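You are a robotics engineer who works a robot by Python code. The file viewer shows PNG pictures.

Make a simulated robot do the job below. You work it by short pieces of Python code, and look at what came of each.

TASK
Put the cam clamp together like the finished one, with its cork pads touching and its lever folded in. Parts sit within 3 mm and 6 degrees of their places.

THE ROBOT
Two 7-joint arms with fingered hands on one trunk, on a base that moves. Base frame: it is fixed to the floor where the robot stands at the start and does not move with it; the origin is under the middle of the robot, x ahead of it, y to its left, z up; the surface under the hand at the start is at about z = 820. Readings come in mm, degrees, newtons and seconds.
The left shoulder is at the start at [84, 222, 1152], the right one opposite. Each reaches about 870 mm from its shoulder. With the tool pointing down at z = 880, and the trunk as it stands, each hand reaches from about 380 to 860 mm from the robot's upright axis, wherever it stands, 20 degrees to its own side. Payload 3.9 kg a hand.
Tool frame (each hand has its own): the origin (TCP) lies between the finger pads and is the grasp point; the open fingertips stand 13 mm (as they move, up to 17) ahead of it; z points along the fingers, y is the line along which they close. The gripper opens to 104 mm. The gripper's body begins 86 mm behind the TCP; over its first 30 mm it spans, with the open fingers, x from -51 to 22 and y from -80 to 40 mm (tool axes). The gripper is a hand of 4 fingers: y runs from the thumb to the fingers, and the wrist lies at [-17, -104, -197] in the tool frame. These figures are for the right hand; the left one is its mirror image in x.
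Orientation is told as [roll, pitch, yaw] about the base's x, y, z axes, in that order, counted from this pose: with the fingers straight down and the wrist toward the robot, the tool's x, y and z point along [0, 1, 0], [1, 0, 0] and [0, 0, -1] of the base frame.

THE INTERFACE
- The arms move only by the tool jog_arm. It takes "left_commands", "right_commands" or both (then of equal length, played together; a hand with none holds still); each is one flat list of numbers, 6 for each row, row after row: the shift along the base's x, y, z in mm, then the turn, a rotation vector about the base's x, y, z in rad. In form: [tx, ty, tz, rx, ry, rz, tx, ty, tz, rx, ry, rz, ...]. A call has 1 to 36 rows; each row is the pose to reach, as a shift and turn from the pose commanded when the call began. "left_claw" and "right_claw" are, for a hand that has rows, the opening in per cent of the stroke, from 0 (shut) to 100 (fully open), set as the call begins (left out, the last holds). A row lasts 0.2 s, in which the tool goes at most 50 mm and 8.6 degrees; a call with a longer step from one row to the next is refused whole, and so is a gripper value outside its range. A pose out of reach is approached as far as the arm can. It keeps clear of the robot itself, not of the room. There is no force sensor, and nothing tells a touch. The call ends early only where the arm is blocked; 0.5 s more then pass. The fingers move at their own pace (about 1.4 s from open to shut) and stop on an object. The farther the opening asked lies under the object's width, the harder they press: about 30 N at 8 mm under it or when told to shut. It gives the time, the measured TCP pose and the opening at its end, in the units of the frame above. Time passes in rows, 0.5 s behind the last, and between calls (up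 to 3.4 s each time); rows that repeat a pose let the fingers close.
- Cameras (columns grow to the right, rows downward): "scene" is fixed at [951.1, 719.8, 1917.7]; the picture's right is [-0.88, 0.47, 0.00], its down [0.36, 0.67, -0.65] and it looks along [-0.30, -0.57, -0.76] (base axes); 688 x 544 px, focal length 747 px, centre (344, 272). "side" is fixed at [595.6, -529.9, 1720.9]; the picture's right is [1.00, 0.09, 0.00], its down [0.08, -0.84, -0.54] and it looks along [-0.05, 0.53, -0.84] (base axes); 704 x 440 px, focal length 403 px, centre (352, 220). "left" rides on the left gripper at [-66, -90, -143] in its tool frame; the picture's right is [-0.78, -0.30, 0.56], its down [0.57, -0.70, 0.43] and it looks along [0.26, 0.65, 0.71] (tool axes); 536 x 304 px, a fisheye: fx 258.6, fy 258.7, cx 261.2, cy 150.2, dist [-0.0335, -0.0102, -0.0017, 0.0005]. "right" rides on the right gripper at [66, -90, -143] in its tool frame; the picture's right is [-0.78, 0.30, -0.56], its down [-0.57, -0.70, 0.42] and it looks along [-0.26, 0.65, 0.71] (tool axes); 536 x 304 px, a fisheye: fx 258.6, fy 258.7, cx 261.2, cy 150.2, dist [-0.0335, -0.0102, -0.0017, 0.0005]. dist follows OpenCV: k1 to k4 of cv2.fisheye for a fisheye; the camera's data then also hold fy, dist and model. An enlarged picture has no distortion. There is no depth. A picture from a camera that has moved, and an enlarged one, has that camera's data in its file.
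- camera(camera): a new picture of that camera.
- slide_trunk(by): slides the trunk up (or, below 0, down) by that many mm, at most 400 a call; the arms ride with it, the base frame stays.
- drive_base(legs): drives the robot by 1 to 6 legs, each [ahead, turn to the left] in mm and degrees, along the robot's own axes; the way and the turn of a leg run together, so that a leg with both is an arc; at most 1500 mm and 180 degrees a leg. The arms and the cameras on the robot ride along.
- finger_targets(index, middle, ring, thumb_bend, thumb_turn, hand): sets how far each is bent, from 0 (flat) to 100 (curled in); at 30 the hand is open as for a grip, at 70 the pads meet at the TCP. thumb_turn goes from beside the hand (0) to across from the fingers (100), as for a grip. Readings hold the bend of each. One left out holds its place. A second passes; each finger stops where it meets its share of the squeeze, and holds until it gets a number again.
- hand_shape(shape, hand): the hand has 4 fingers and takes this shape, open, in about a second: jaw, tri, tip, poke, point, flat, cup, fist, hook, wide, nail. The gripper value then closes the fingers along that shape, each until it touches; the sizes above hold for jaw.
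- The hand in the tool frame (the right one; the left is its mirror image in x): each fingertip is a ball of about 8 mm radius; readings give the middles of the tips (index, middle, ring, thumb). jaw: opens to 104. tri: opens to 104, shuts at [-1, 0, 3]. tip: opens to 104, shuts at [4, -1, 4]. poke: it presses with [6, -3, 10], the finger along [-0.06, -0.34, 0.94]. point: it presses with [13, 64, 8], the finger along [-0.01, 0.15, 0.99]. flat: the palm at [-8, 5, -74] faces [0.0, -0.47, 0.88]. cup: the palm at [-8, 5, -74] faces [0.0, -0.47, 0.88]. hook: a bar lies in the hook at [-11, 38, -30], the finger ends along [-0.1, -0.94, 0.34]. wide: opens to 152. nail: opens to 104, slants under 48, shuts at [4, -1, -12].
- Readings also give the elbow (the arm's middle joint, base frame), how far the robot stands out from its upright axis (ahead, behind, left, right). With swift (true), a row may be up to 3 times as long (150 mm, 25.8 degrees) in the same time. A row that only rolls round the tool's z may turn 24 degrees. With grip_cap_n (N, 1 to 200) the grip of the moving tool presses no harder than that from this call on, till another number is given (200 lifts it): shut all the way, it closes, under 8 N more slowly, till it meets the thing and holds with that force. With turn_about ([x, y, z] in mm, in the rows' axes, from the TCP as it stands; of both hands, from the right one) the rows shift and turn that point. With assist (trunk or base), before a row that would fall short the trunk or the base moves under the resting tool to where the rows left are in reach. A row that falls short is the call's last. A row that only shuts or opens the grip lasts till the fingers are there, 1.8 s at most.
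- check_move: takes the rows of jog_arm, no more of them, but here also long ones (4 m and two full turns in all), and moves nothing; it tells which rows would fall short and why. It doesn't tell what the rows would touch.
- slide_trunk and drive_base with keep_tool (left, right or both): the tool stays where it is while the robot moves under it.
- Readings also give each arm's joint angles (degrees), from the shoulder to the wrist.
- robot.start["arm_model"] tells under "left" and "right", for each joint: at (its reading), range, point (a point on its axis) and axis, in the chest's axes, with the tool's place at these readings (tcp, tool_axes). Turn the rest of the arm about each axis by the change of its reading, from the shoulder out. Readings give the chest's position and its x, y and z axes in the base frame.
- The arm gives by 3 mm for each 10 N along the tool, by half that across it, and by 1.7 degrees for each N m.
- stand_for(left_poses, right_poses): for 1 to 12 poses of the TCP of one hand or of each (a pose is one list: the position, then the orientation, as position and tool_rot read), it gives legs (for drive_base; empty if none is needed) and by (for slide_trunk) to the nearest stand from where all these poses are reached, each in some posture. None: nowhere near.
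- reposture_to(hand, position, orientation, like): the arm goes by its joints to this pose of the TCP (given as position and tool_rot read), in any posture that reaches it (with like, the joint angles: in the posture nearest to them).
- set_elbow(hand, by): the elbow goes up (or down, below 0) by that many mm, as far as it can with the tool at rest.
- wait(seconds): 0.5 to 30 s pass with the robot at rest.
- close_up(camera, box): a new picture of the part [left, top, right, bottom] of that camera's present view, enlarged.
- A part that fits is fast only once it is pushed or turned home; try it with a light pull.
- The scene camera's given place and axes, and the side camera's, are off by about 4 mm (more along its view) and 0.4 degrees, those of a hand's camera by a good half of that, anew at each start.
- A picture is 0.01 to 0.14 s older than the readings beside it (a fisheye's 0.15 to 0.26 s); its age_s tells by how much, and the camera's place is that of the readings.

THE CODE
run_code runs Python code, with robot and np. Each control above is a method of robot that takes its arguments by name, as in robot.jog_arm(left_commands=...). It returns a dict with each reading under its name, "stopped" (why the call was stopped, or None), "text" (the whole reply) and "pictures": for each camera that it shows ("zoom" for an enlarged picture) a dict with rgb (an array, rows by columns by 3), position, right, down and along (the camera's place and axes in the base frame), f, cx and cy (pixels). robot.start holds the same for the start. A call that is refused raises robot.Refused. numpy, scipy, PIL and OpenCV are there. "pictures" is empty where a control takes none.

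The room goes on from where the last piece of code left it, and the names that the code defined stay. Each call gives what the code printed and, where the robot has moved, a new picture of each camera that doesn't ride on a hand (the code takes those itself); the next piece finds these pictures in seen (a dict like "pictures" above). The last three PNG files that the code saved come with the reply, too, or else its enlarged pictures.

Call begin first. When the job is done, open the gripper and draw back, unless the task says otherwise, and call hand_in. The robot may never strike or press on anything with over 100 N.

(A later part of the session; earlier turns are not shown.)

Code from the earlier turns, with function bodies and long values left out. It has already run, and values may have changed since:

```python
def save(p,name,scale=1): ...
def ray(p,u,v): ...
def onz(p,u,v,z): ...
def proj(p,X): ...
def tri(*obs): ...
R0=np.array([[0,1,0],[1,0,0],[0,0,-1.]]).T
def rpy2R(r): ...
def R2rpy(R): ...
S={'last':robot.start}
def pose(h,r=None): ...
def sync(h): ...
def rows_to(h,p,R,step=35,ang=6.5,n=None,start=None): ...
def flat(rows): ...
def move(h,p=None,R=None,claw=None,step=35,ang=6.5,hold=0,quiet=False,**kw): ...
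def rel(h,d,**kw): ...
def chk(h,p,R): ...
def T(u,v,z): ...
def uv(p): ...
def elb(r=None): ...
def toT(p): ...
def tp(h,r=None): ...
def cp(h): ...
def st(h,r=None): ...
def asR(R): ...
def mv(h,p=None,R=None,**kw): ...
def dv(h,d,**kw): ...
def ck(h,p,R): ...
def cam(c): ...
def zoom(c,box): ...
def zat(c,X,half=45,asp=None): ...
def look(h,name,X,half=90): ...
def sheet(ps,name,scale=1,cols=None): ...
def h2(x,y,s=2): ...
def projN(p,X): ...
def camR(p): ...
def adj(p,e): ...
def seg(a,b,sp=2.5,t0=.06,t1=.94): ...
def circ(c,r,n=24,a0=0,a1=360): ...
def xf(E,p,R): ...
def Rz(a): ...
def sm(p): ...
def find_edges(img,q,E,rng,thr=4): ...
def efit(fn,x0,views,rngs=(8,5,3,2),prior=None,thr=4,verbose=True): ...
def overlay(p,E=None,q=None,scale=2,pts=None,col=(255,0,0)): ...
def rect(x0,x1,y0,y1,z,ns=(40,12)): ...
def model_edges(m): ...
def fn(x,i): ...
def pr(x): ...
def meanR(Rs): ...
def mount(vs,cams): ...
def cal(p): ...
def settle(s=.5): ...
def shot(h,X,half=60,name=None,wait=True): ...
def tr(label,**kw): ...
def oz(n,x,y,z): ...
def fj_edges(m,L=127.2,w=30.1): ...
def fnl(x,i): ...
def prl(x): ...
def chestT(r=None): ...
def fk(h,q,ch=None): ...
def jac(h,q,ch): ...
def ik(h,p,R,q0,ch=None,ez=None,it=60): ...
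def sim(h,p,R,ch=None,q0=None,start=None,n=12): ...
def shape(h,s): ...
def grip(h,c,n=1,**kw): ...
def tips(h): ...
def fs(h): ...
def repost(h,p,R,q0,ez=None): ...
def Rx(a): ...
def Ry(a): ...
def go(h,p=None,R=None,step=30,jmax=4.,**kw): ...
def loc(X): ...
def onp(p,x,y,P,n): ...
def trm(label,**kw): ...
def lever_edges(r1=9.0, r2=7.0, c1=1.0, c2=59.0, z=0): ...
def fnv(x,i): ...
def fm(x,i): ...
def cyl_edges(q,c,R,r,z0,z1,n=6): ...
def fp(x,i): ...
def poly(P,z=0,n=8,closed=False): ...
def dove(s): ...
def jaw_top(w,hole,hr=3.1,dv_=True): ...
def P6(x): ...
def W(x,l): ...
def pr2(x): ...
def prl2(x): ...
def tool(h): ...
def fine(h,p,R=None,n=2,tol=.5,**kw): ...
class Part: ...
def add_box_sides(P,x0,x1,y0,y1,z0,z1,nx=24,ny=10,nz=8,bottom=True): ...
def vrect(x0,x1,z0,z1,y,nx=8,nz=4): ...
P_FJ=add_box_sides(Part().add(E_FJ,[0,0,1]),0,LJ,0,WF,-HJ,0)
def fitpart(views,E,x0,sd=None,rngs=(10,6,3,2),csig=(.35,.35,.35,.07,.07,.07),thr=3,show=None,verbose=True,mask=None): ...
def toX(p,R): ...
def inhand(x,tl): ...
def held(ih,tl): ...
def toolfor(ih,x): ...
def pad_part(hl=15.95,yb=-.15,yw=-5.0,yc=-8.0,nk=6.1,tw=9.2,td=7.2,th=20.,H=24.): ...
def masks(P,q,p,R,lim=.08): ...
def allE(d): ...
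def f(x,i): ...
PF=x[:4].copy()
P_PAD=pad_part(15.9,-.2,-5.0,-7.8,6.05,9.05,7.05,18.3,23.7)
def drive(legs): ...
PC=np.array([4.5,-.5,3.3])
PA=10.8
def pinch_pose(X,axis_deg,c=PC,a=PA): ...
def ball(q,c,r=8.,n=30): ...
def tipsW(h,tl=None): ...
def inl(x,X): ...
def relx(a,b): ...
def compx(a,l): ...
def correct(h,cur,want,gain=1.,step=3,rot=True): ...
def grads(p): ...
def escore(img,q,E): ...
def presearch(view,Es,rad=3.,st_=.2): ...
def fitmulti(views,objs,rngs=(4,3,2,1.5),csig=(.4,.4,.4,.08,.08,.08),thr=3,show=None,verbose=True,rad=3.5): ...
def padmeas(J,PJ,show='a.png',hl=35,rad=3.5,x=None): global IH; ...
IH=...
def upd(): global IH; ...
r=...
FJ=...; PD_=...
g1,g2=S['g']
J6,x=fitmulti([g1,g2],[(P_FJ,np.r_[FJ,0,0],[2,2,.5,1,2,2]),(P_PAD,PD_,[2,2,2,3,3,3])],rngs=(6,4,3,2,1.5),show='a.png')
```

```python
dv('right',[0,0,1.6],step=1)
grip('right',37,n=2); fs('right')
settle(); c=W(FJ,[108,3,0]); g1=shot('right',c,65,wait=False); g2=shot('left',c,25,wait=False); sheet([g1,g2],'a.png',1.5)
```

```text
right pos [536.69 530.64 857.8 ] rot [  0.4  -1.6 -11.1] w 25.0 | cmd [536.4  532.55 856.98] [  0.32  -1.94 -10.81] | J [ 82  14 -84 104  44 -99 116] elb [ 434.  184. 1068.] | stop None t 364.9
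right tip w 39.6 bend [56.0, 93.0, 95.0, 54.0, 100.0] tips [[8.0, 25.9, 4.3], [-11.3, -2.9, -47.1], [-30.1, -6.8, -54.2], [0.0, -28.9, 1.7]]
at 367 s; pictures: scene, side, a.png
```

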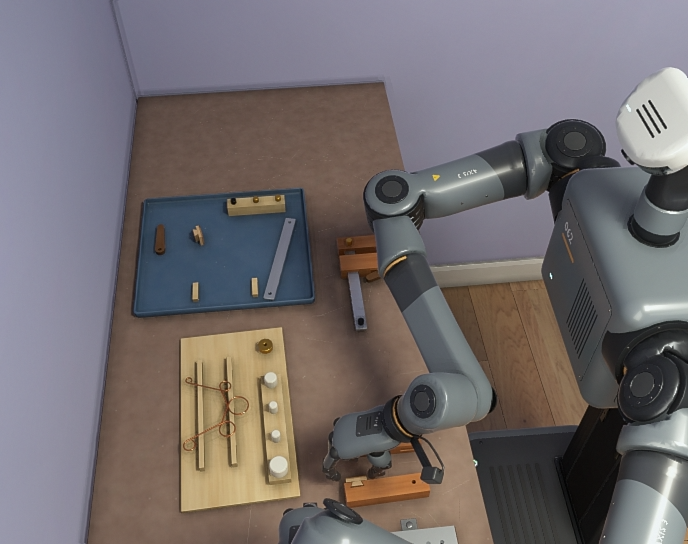

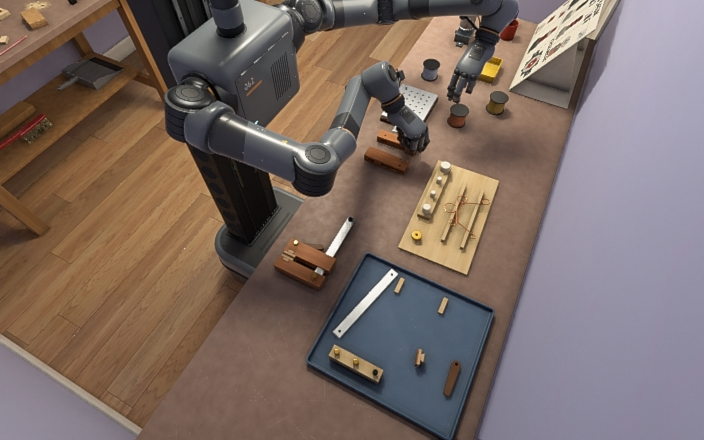

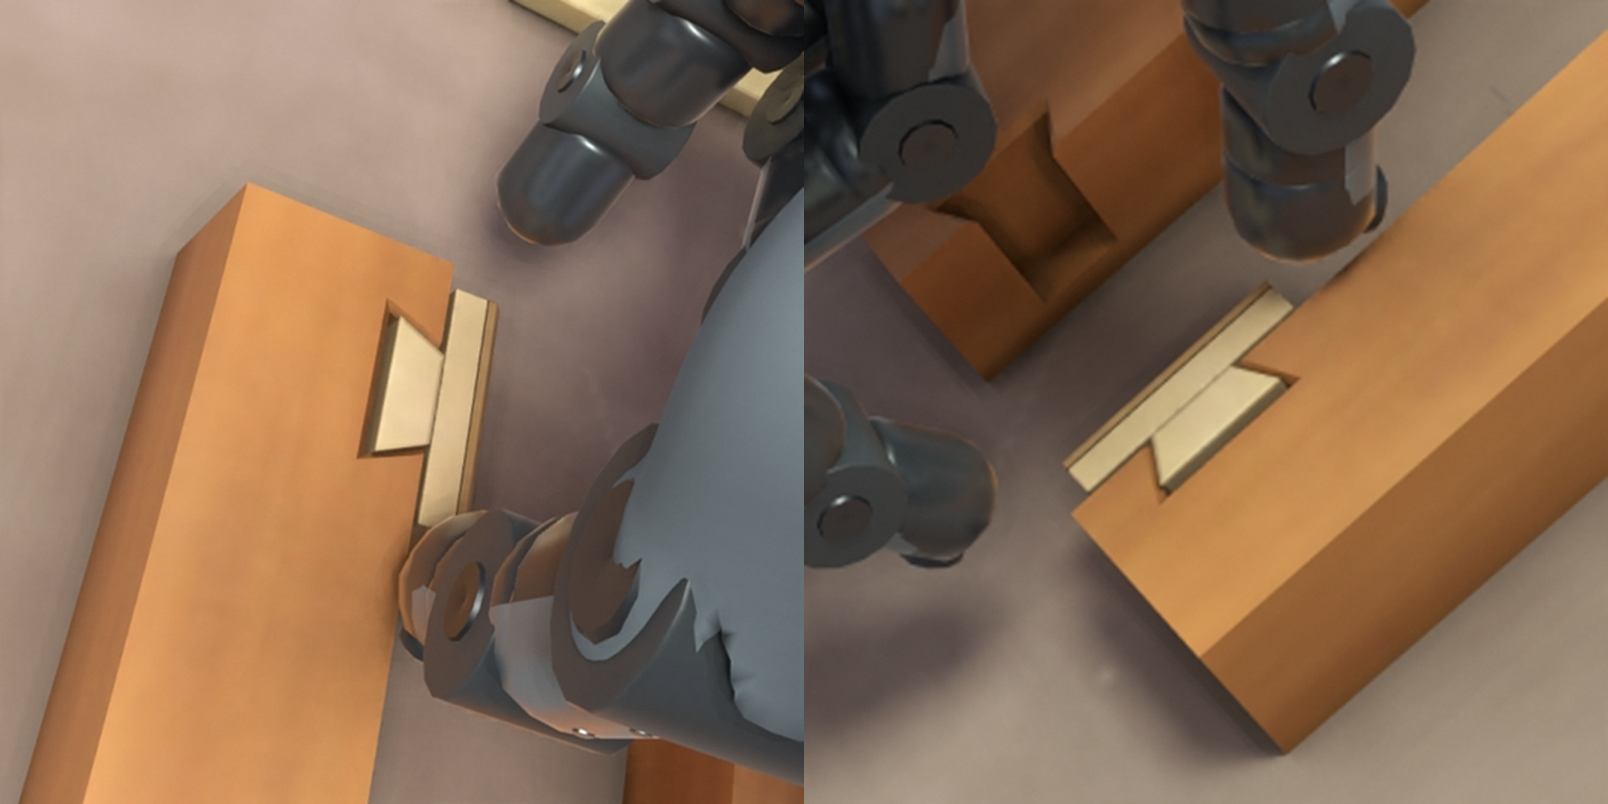

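```python
def padin(show='a.png',J=None,PJ=None,flip=0,hl=25):
    c=W(J,[108,0,0]); g1=shot('right',c,60); g2=shot('left',c,hl,wait=False)
    Pt=Part(); Pt.L=[(E,n) for E,n in P_PAD.L if np.abs(E[:,2]).max()<.01]
    J2,x=fitmulti([g1,g2],[(PJ,J,[2,2,.5,2]),(Pt,compx(J,[108,0,0,flip,0,0])[:4],[1,1,2,1])],show=show); print(J2,relx(J2,x)); return J2
dv('right',[0,0,30],step=6)
FJ=padin(J=FJ,PJ=P_FJ)
dv('right',[0,0,30],step=10)
shape('right','poke'); fs('right')
PK=np.array([6.3,-3.5,10])
def press(h,X,R,depth=3.,approach=12):
    R=asR(R); k=PK*([1,1,1] if h=='right' else [-1,1,1]); p=np.array(X)-R@k
    fine(h,p+[0,0,approach],R,step=10); a=tool(h)[0]; c=cp(h)[0]
    dv(h,[0,0,-(a[2]-p[2])-depth],step=2,hold=2,quiet=True); b=tool(h)[0]
    print('pressed: tip at',b+R@k,'lag',(b-a)-(cp(h)[0]-c)); fs(h)
press('right',W(FJ,[108,2.5,0]),Rz(0)@R0,depth=3.5)
c=W(FJ,[108,3,0]); save(shot('left',c,25),'b.png',1.5)
dv('right',[0,0,45],step=8)
FJ=padin(J=FJ,PJ=P_FJ)
```

```text
right pos [536.44 530.97 888.4 ] rot [  0.4  -1.5 -11.1] w 39.5 | cmd [536.4  532.55 886.98] [  0.32  -1.94 -10.81] | J [  84   15  -81  106   47 -101  115] elb [ 440.  181. 1083.] | stop None t 368.3
 inliers [['85/90', '50/50'], ['72/82', '50/50']]
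[426.61 537.39 844.32   2.32] [107.77  -0.66  -0.16  -0.36   0.     0.  ]
right pos [536.47 531.95 915.4 ] rot [  0.5  -1.5 -11.1] w 39.5 | cmd [536.4  532.55 916.98] [  0.32  -1.94 -10.81] | J [  85   15  -77  106   49 -103  113] elb [ 438.  185. 1099.] | stop None t 369.8
right poke w 0.0 bend [70.0, 90.0, 91.0, 100.0, 87.0] tips [[7.1, 4.6, 3.7], [-11.5, -3.0, -40.7], [-29.2, -7.0, -47.6], [15.8, 1.3, -35.0]]
right at [538.52 538.09 866.74] [-0.02  0.14 -0.13] want [537.92 537.96 866.32]
pressed: tip at [535.41 544.86 844.02] lag [0.39 0.47 3.2 ]
right poke w 0.0 bend [72.0, 93.0, 95.0, 100.0, 100.0] tips [[7.1, -1.6, 2.2], [-11.5, -2.9, -45.5], [-29.4, -7.1, -54.3], [6.4, -3.3, -40.0]]
right pos [538.19 538.82 895.7 ] rot [ 0.   0.1 -0.1] w 0.0 | cmd [537.18 539.64 896.4 ] [0. 0. 0.] | J [ 84  17 -80 107  47 -94 105] elb [ 440.  169. 1089.] | stop None t 377.9
 inliers [['88/93', '50/50'], ['73/83', '50/50']]
[426.88 537.63 845.11   2.41] [107.7   -0.63  -0.06  -0.38   0.     0.  ]
at 378 s; pictures: scene, side, b.png, a.png
```

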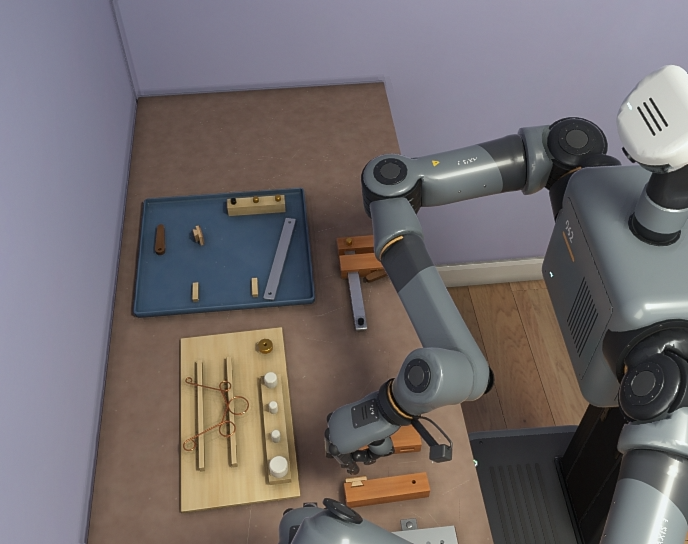

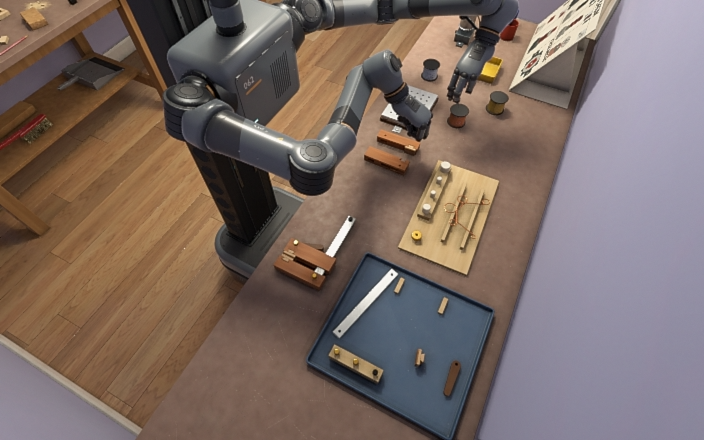

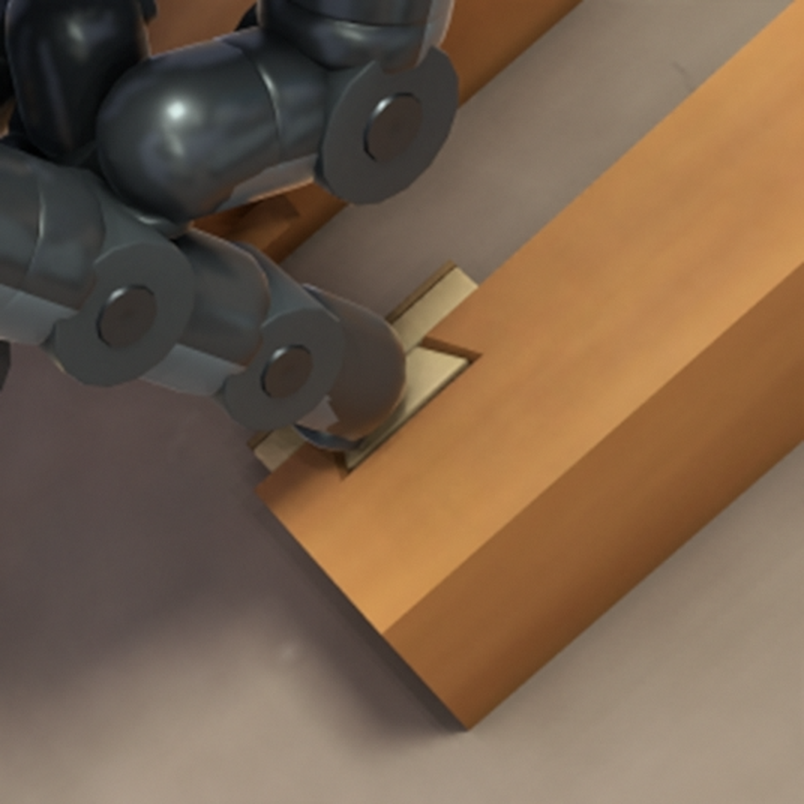

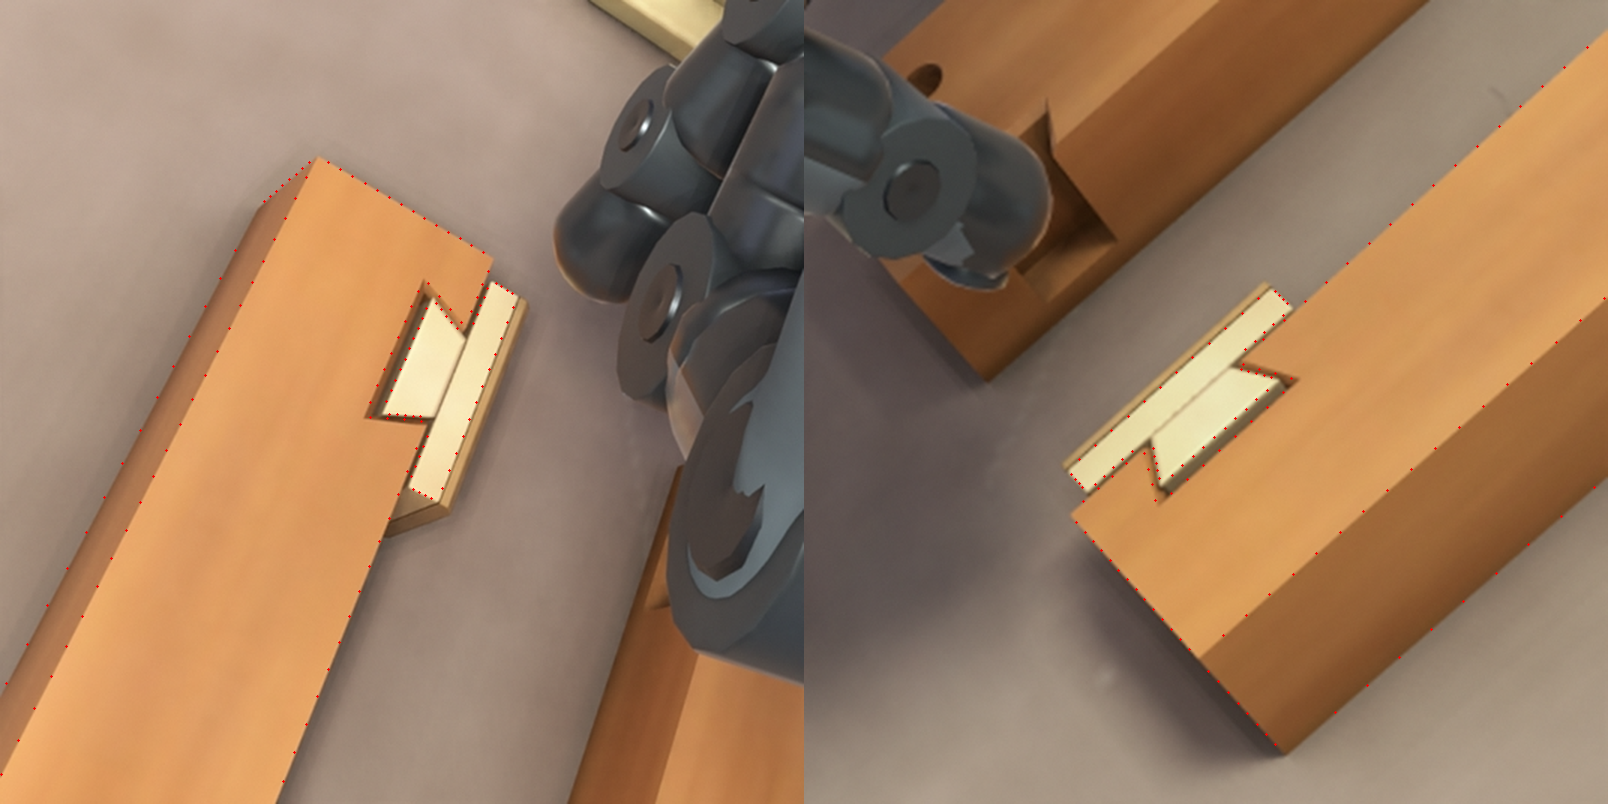

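```python
go('right',[560,400,980],Rz(0)@R0,step=20)
shape('right','tip'); grip('right',42)
go('right',[700,100,980],Rz(-40)@R0,step=25)
pt,Rt=pinch_pose(W(PF,[0,-3.6,-6.5]),PF[3])
go('right',pt+[0,0,60],Rt,step=20)
g1=shot('right',W(PF,[0,0,-10]),35)
go('right',pt+[0,0,25],Rt,step=12)
g2=shot('right',W(PF,[0,0,-10]),45)
PF[2]=850.2
PF,=fitmulti([g1,g2],[(P_PAD,PF,[5,5,.15,3])],show='a.png'); print(PF); fs('right')
```

```text
right pos [561.37 397.44 980.7 ] rot [ 0.   0.1 -0.1] w 0.0 | cmd [560. 400. 980.] [ 0.  0. -0.] | J [ 82  46 -67 127  56 -96  94] elb [ 413.   35. 1127.] | stop None t 380.7
right pos [699.33  96.37 979.1 ] rot [  0.    0.5 -40. ] w 42.4 | cmd [700. 100. 980.] [  0.   0. -40.] | J [ 71  70 -63 107  57 -92  90] elb [ 336.  -66. 1133.] | stop None t 387.0
right pos [778.69  -4.35 906.7 ] rot [  0.1   0.3 -87.8] w 42.4 | cmd [776.92  -4.35 907.22] [  0.     0.   -87.63] | J [ 77  45 -72  56  55 -99 111] elb [ 410.   32. 1100.] | stop None t 391.8
right pos [778.96  -5.53 872.6 ] rot [  0.2   0.2 -87.8] w 42.4 | cmd [776.92  -4.35 872.22] [  0.     0.   -87.63] | J [ 74  44 -72  55  54 -96 112] elb [ 414.   30. 1080.] | stop None t 393.2
 inliers [['92/118'], ['85/118']]
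[786.07  -3.24 849.98 -77.08]
right tip w 42.4 bend [53.0, 93.0, 95.0, 54.0, 100.0] tips [[8.9, 28.7, 3.3], [-10.9, -2.7, -44.9], [-29.4, -7.1, -54.3], [-0.2, -30.7, 2.8]]
at 394 s; pictures: scene, side, a.png
```

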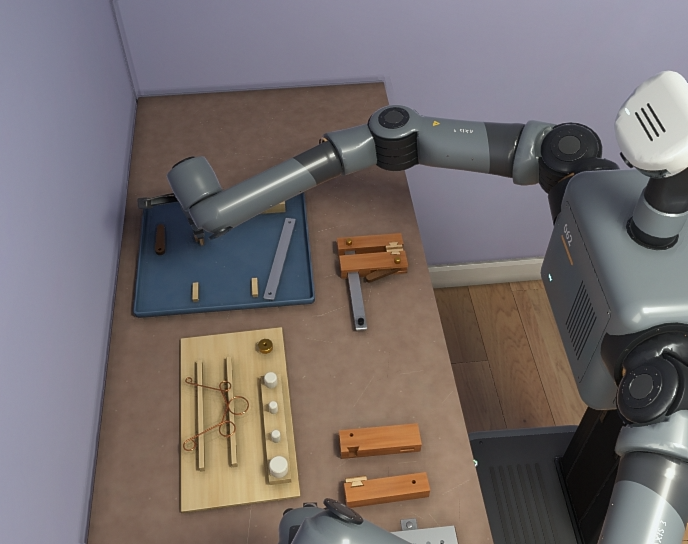

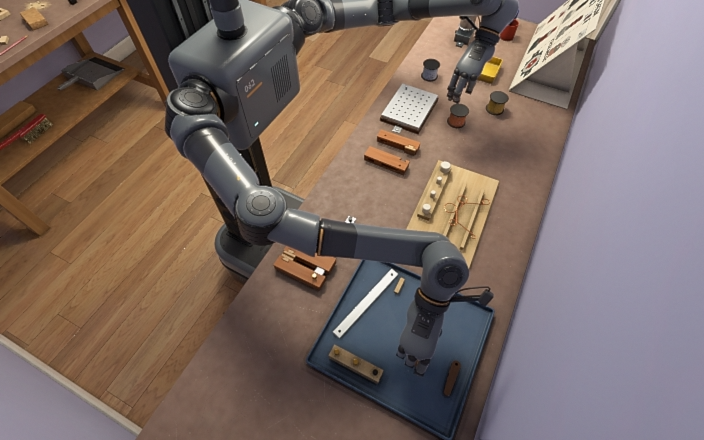

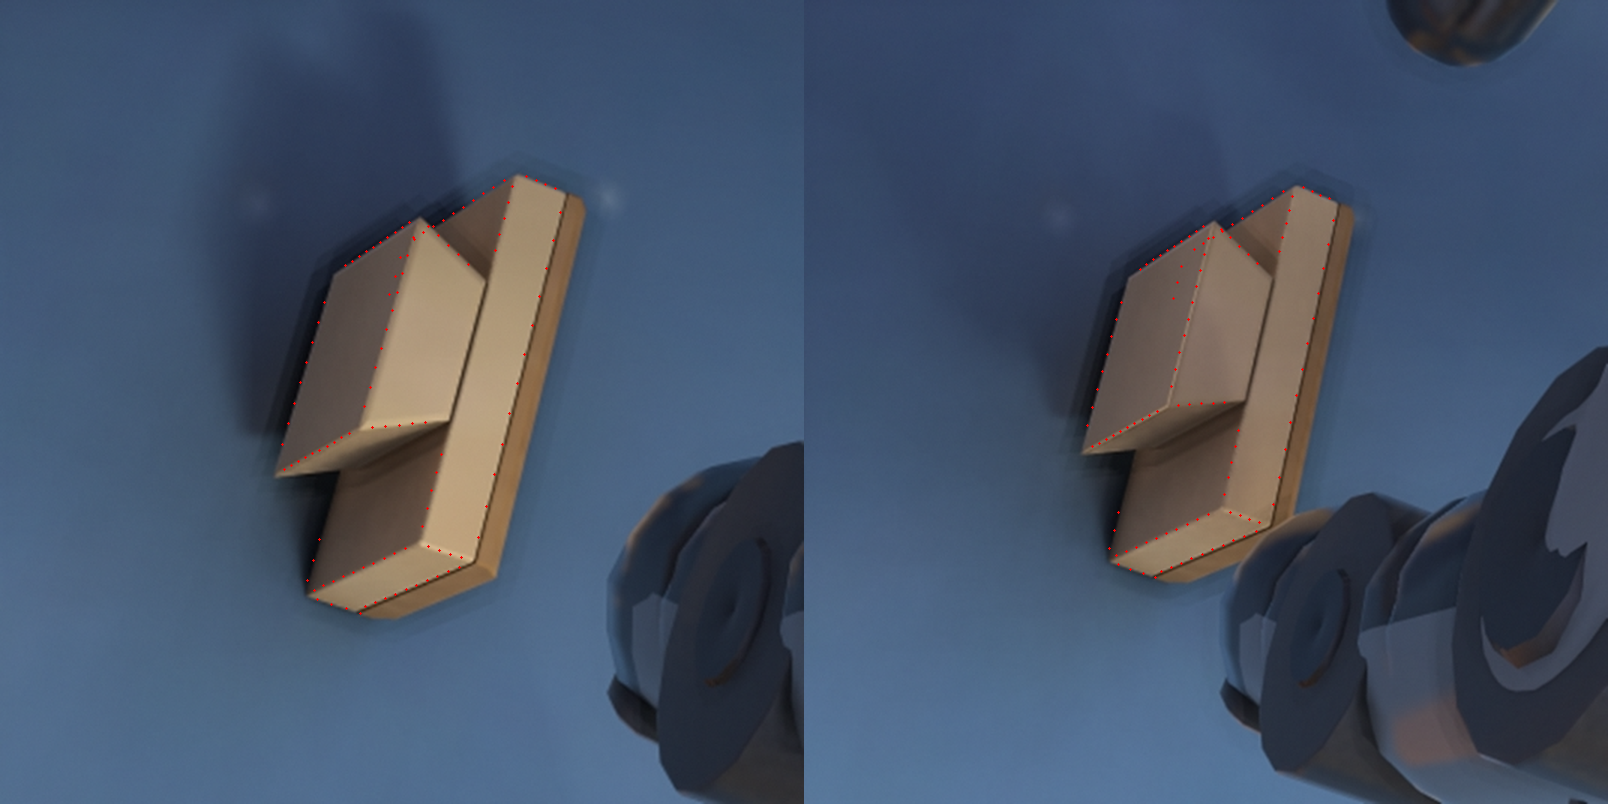

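```python
pt,Rt=pinch_pose(W(PF,[0,-3.6,-6.5]),PF[3])
fine('right',pt+[0,0,14],Rt,step=6); fine('right',pt,Rt,step=4)
g=shot('right',W(PF,[0,0,-8]),55); x,=fitmulti([g],[(P_PAD,PF,[5,5,.15,3])]); t=inl(x,tipsW('right',g['tool'])); print(x,t[[0,3]])
assert abs(t[0,1]+4.3)<1.8 and abs(t[3,1]+3)<1.8 and abs(t[0,0]+t[3,0])<5
grip('right',0,n=1,grip_cap_n=4); settle(1); fs('right')
dv('right',[0,0,30],step=5)
g=shot('right',W(PF,[0,0,22]),50); x,=fitmulti([g],[(P_PAD,np.r_[x,0,0]+[0,0,30,0,0,0],[3,3,.7,4,4,4])],rngs=(8,5,3,2),show='a.png'); print(x)
IH=inhand(x,g['tool']); fs('right')
dv('right',[0,0,70],step=15)
go('right',[660,170,950],Rz(-10)@R0,step=25)
pt,Rt=toolfor(IH,[510,385,844.7+70,90,0,0]); go('right',pt,Rt,step=25)
go('left',[560,600,950],[0,0,-85],step=20)
pt,Rt=toolfor(IH,[510,385,844.7+8,90,0,0]); fine('right',pt,Rt,step=10)
x0=held(IH,tool('right')); c=W(x0,[0,0,-12]); g1=shot('right',c,50); g2=shot('left',c,25,wait=False)
x,=fitmulti([g1,g2],[(P_PAD,x0,[2,2,2,3,3,3])],show='b.png'); print(x,x-x0); fs('right')
```

```text
right at [776.92  -5.26 859.63] [  0.18   0.25 -87.75] want [778.08  -4.71 860.78]
right at [777.92  -4.92 845.86] [  0.13   0.2  -87.75] want [778.08  -4.71 846.78]
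 inliers [['88/118']]
[785.84  -2.81 849.85 -76.9 ] [[ 30.05  -4.76  -7.47]
 [-30.01  -2.58  -6.79]]
right tip w 23.6 bend [60.0, 98.0, 100.0, 59.0, 100.0] tips [[8.9, 20.4, 4.8], [-11.6, -1.9, -53.4], [-29.5, -6.8, -60.8], [-0.2, -23.6, 2.9]]
right pos [777.14  -3.47 876.  ] rot [  0.1   0.2 -87.8] w 23.6 | cmd [776.28  -3.75 876.2 ] [  0.     0.   -87.88] | J [ 74  44 -71  56  53 -98 112] elb [ 411.   31. 1080.] | stop None t 402.3
 inliers [['75/118']]
[784.25  -2.08 878.75 -75.64   0.28   1.21]
right tip w 23.6 bend [60.0, 98.0, 100.0, 59.0, 100.0] tips [[8.9, 20.4, 4.8], [-11.6, -1.9, -53.4], [-29.5, -6.8, -60.8], [-0.2, -23.6, 2.9]]
right pos [779.99  -4.89 946.6 ] rot [ -0.    0.2 -87.8] w 23.6 | cmd [776.28  -3.75 946.2 ] [  0.     0.   -87.88] | J [  79   46  -70   56   55 -102  108] elb [ 414.   33. 1113.] | stop None t 404.4
right pos [659.97 169.94 949.7 ] rot [  0.1   0.  -10.1] w 23.5 | cmd [660. 170. 950.] [  0.   0. -10.] | J [ 67  75 -63 121  56 -76  75] elb [ 311.  -84. 1127.] | stop None t 412.0
right pos [516.97 384.74 912.2 ] rot [ 0.2 -0.7 77.9] w 23.5 | cmd [517.75 385.53 911.78] [ 0.17 -1.06 77.85] | J [ 70  62 -64 129  88 -53   2] elb [ 363.  -42. 1101.] | stop None t 416.8
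left pos [558.25 597.95 948.  ] rot [ -0.3   0.2 -85.1] w 49.6 | cmd [560. 600. 950.] [  0.   0. -85.] | J [ 29  69  -8 117 108 -87 -38] elb [ 273.  854. 1028.] | stop None t 418.6
right at [516.   386.24 849.71] [ 0.22 -0.72 77.82] want [517.75 385.53 849.78]
 inliers [['75/118'], ['29/74']]
[508.38 386.14 851.81  89.99  -1.18  -0.55] [ 0.12  0.4  -0.83  0.02 -1.31 -0.88]
right tip w 23.5 bend [60.0, 98.0, 100.0, 59.0, 100.0] tips [[8.0, 18.4, 5.3], [-11.6, -1.9, -53.4], [-29.5, -6.8, -60.8], [-0.2, -23.6, 2.9]]
at 422 s; pictures: scene, side, a.png, b.png
```

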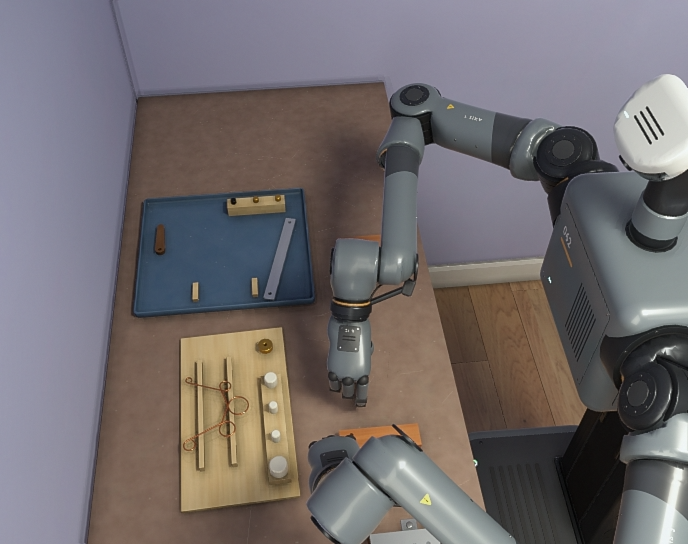

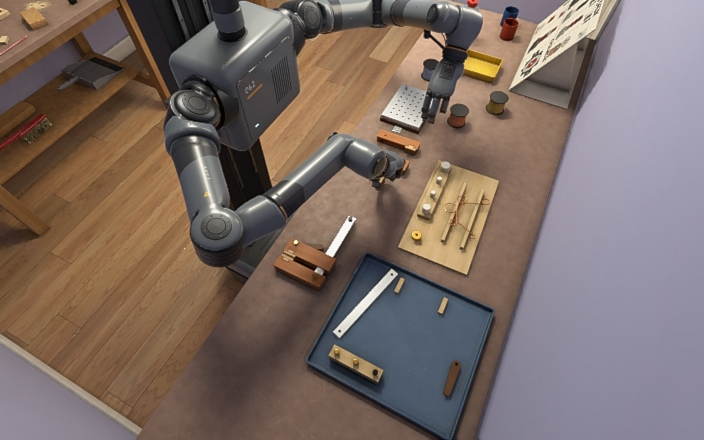

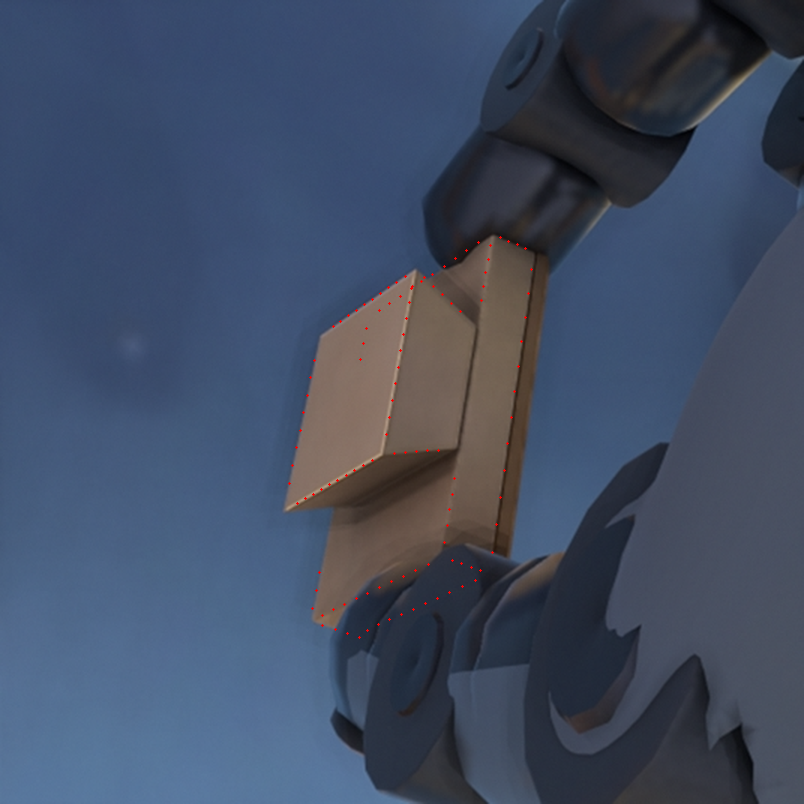

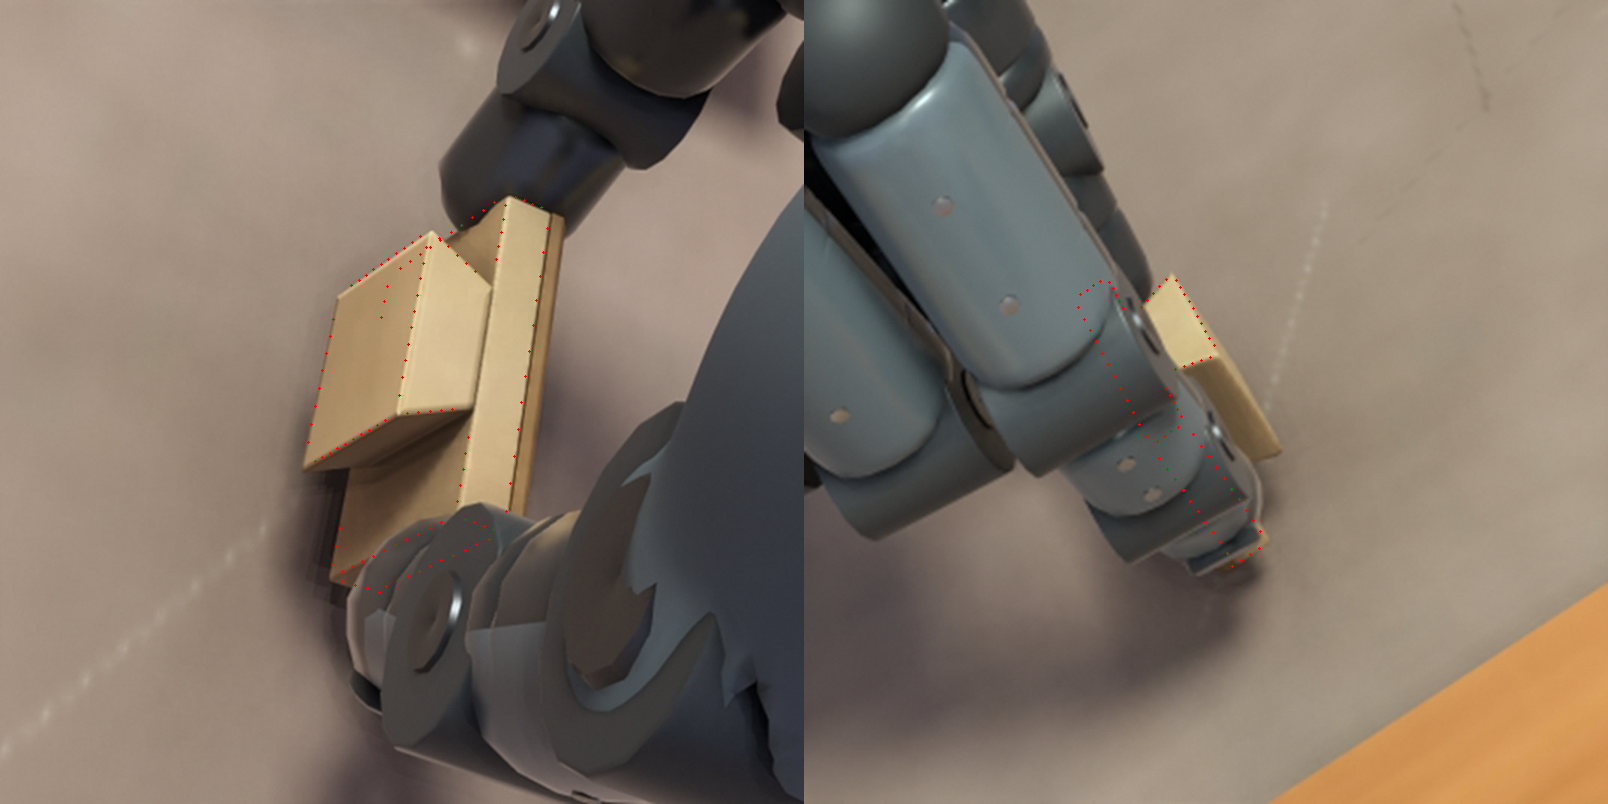

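```python
correct('right',x,[508.4,386,843.7,90,0.5,0],step=2)
grip('right',38,n=2); dv('right',[0,0,40],step=6)
c=np.array([508,386,833]); g1=shot('right',c,45); g2=shot('left',c,25,wait=False)
PF,=fitmulti([g1,g2],[(P_PAD,[508.4,386,844.3,90],[3,3,1,4])],show='a.png'); print(PF)
```

```text
right pos [515.72 387.26 881.3 ] rot [ 1.6  0.  77.7] w 37.5 | cmd [515.87 386.77 882.41] [ 1.7  -0.17 77.85] | J [ 68  60 -67 127  84 -52   2] elb [ 365.  -39. 1090.] | stop None t 426.6
 inliers [['96/118'], ['62/74']]
[507.92 385.13 844.33  89.61]
at 427 s; pictures: scene, side, a.png
```

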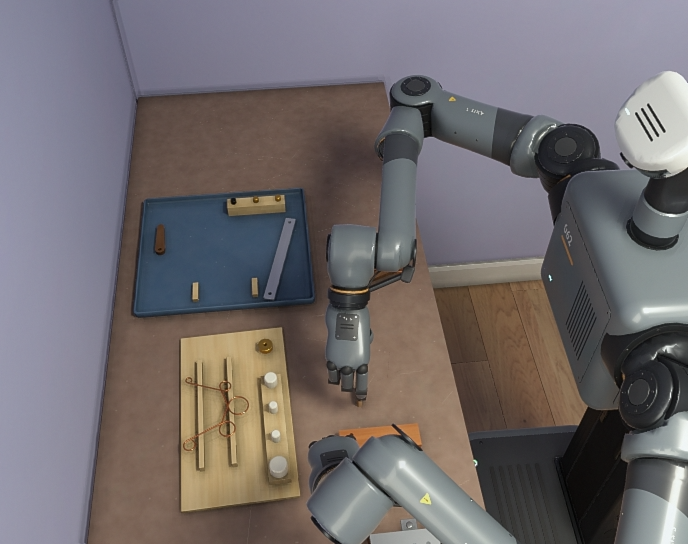

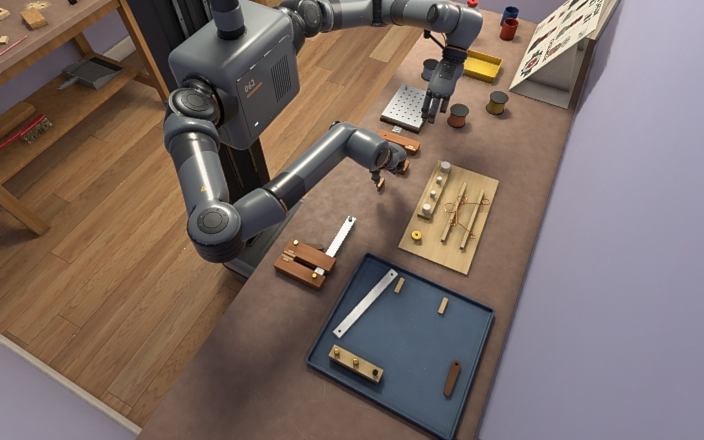

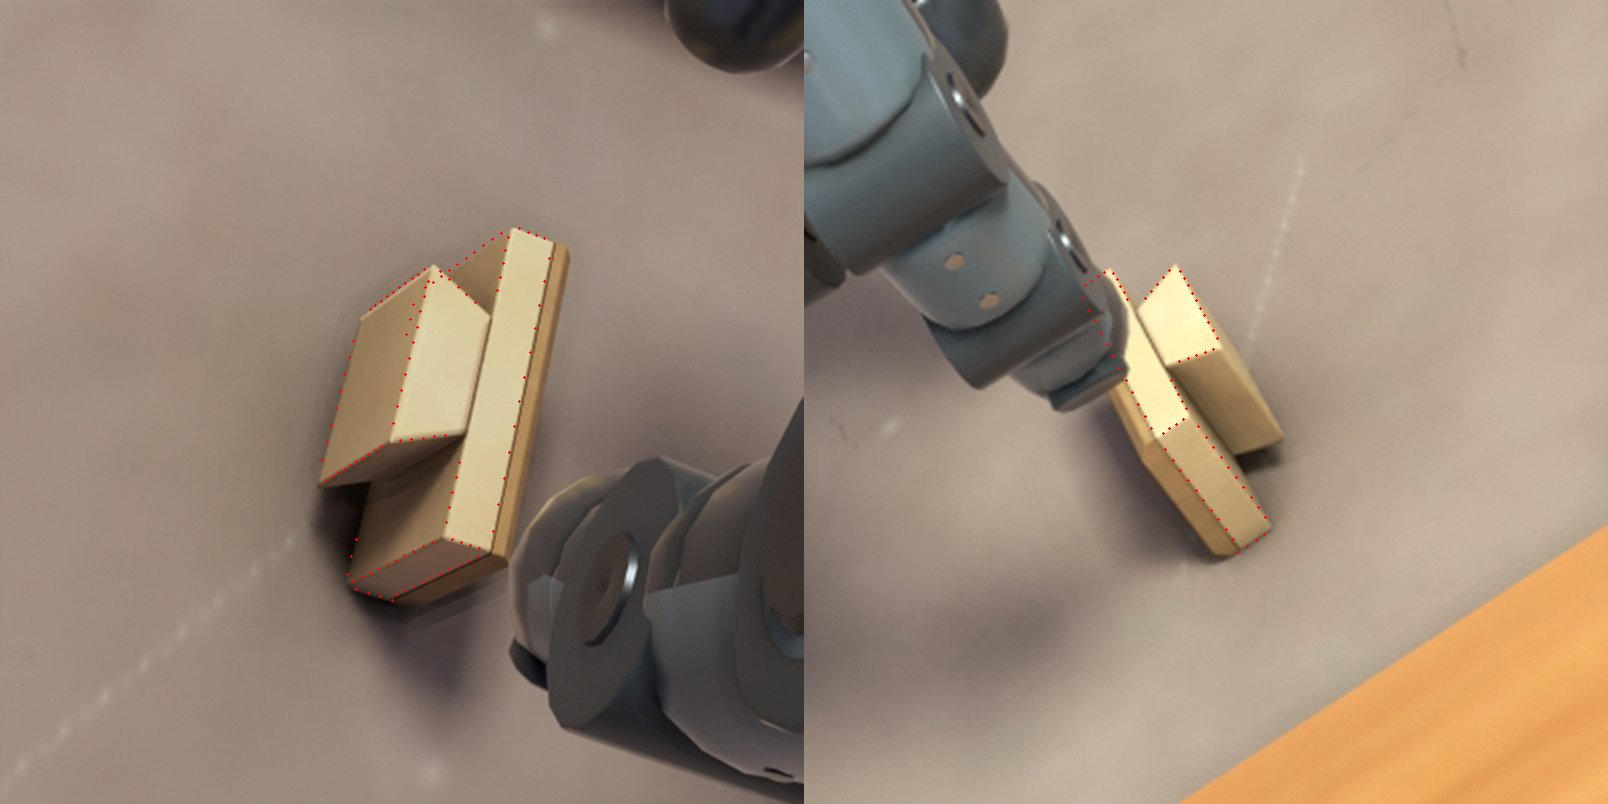

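```python
dv('right',[0,0,60],step=15)
go('right',[590,200,960],Rz(85)@R0,step=25)
shape('left','tip'); grip('left',42); fs('left')
PCL=PC*[-1,1,1]
pt,Rt=pinch_pose(W(PF,[0,-3.8,-5.3]),PF[3]-180,PCL,-PA)
go('left',pt+[0,0,90],Rt,step=25); go('left',pt+[0,0,25],Rt,step=15)
g1=shot('left',W(PF,[0,0,-10]),45); g2=shot('right',W(PF,[0,0,-10]),25,wait=False)
PF,=fitmulti([g1,g2],[(P_PAD,PF,[3,3,.3,3])]); print(PF)
pt,Rt=pinch_pose(W(PF,[0,-3.8,-5.3]),PF[3]-180,PCL,-PA)
fine('left',pt+[0,0,12],Rt,step=6); fine('left',pt,Rt,step=4)
g=shot('left',W(PF,[0,0,-8]),55); g2=shot('right',W(PF,[0,0,-10]),25,wait=False); x,=fitmulti([g,g2],[(P_PAD,PF,[5,5,.3,3])],show='a.png'); tw=tipsW('left',g['tool']); t=inl(x,tw); print(x,t[[0,3]])
sheet([overlay(q,np.r_[ball(q,tw[0],7.4),ball(q,tw[3])],scale=1.5) for q in(g,g2)],'b.png')
```

```text
right pos [515.92 388.1  943.1 ] rot [ 1.6  0.  77.7] w 37.5 | cmd [515.87 386.77 942.41] [ 1.7  -0.17 77.85] | J [ 72  61 -61 128  93 -57   2] elb [ 368.  -35. 1114.] | stop None t 428.2
right pos [592.08 199.49 959.  ] rot [ 0.   0.  84.6] w 37.5 | cmd [590. 200. 960.] [ 0.  0. 85.] | J [ 63  77 -49 110 119 -70 -41] elb [ 300.  -92. 1126.] | stop None t 431.4
left tip w 42.1 bend [54.0, 93.0, 95.0, 54.0, 100.0] tips [[-9.7, 27.8, 3.5], [11.0, -3.9, -46.1], [30.2, -8.7, -53.6], [0.2, -30.4, 3.2]]
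left pos [516.43 382.9  930.2 ] rot [ -0.4   0.1 -79.7] w 42.6 | cmd [516.23 385.43 932.33] [  0.     0.   -79.59] | J [ 46  50 -36 130  80 -77  -2] elb [357. 777. 996.] | stop None t 436.9
left pos [518.09 384.12 864.1 ] rot [ -0.4   0.  -79.7] w 42.6 | cmd [516.23 385.43 867.33] [  0.     0.   -79.59] | J [ 39  50 -42 128  73 -71  -6] elb [336. 778. 972.] | stop None t 438.4
 inliers [['80/118'], ['33/74']]
[508.33 385.05 844.13  89.52]
left at [516.29 386.   854.61] [ -0.4    0.03 -79.68] want [516.65 385.33 854.13]
left at [516.37 385.39 841.74] [ -0.4    0.01 -79.67] want [516.65 385.33 842.13]
 inliers [['83/118'], ['15/74']]
[508.5  383.37 843.65  89.46] [[-28.08  -5.    -6.31]
 [ 31.83  -2.57  -5.36]]
at 443 s; pictures: scene, side, a.png, b.png
```

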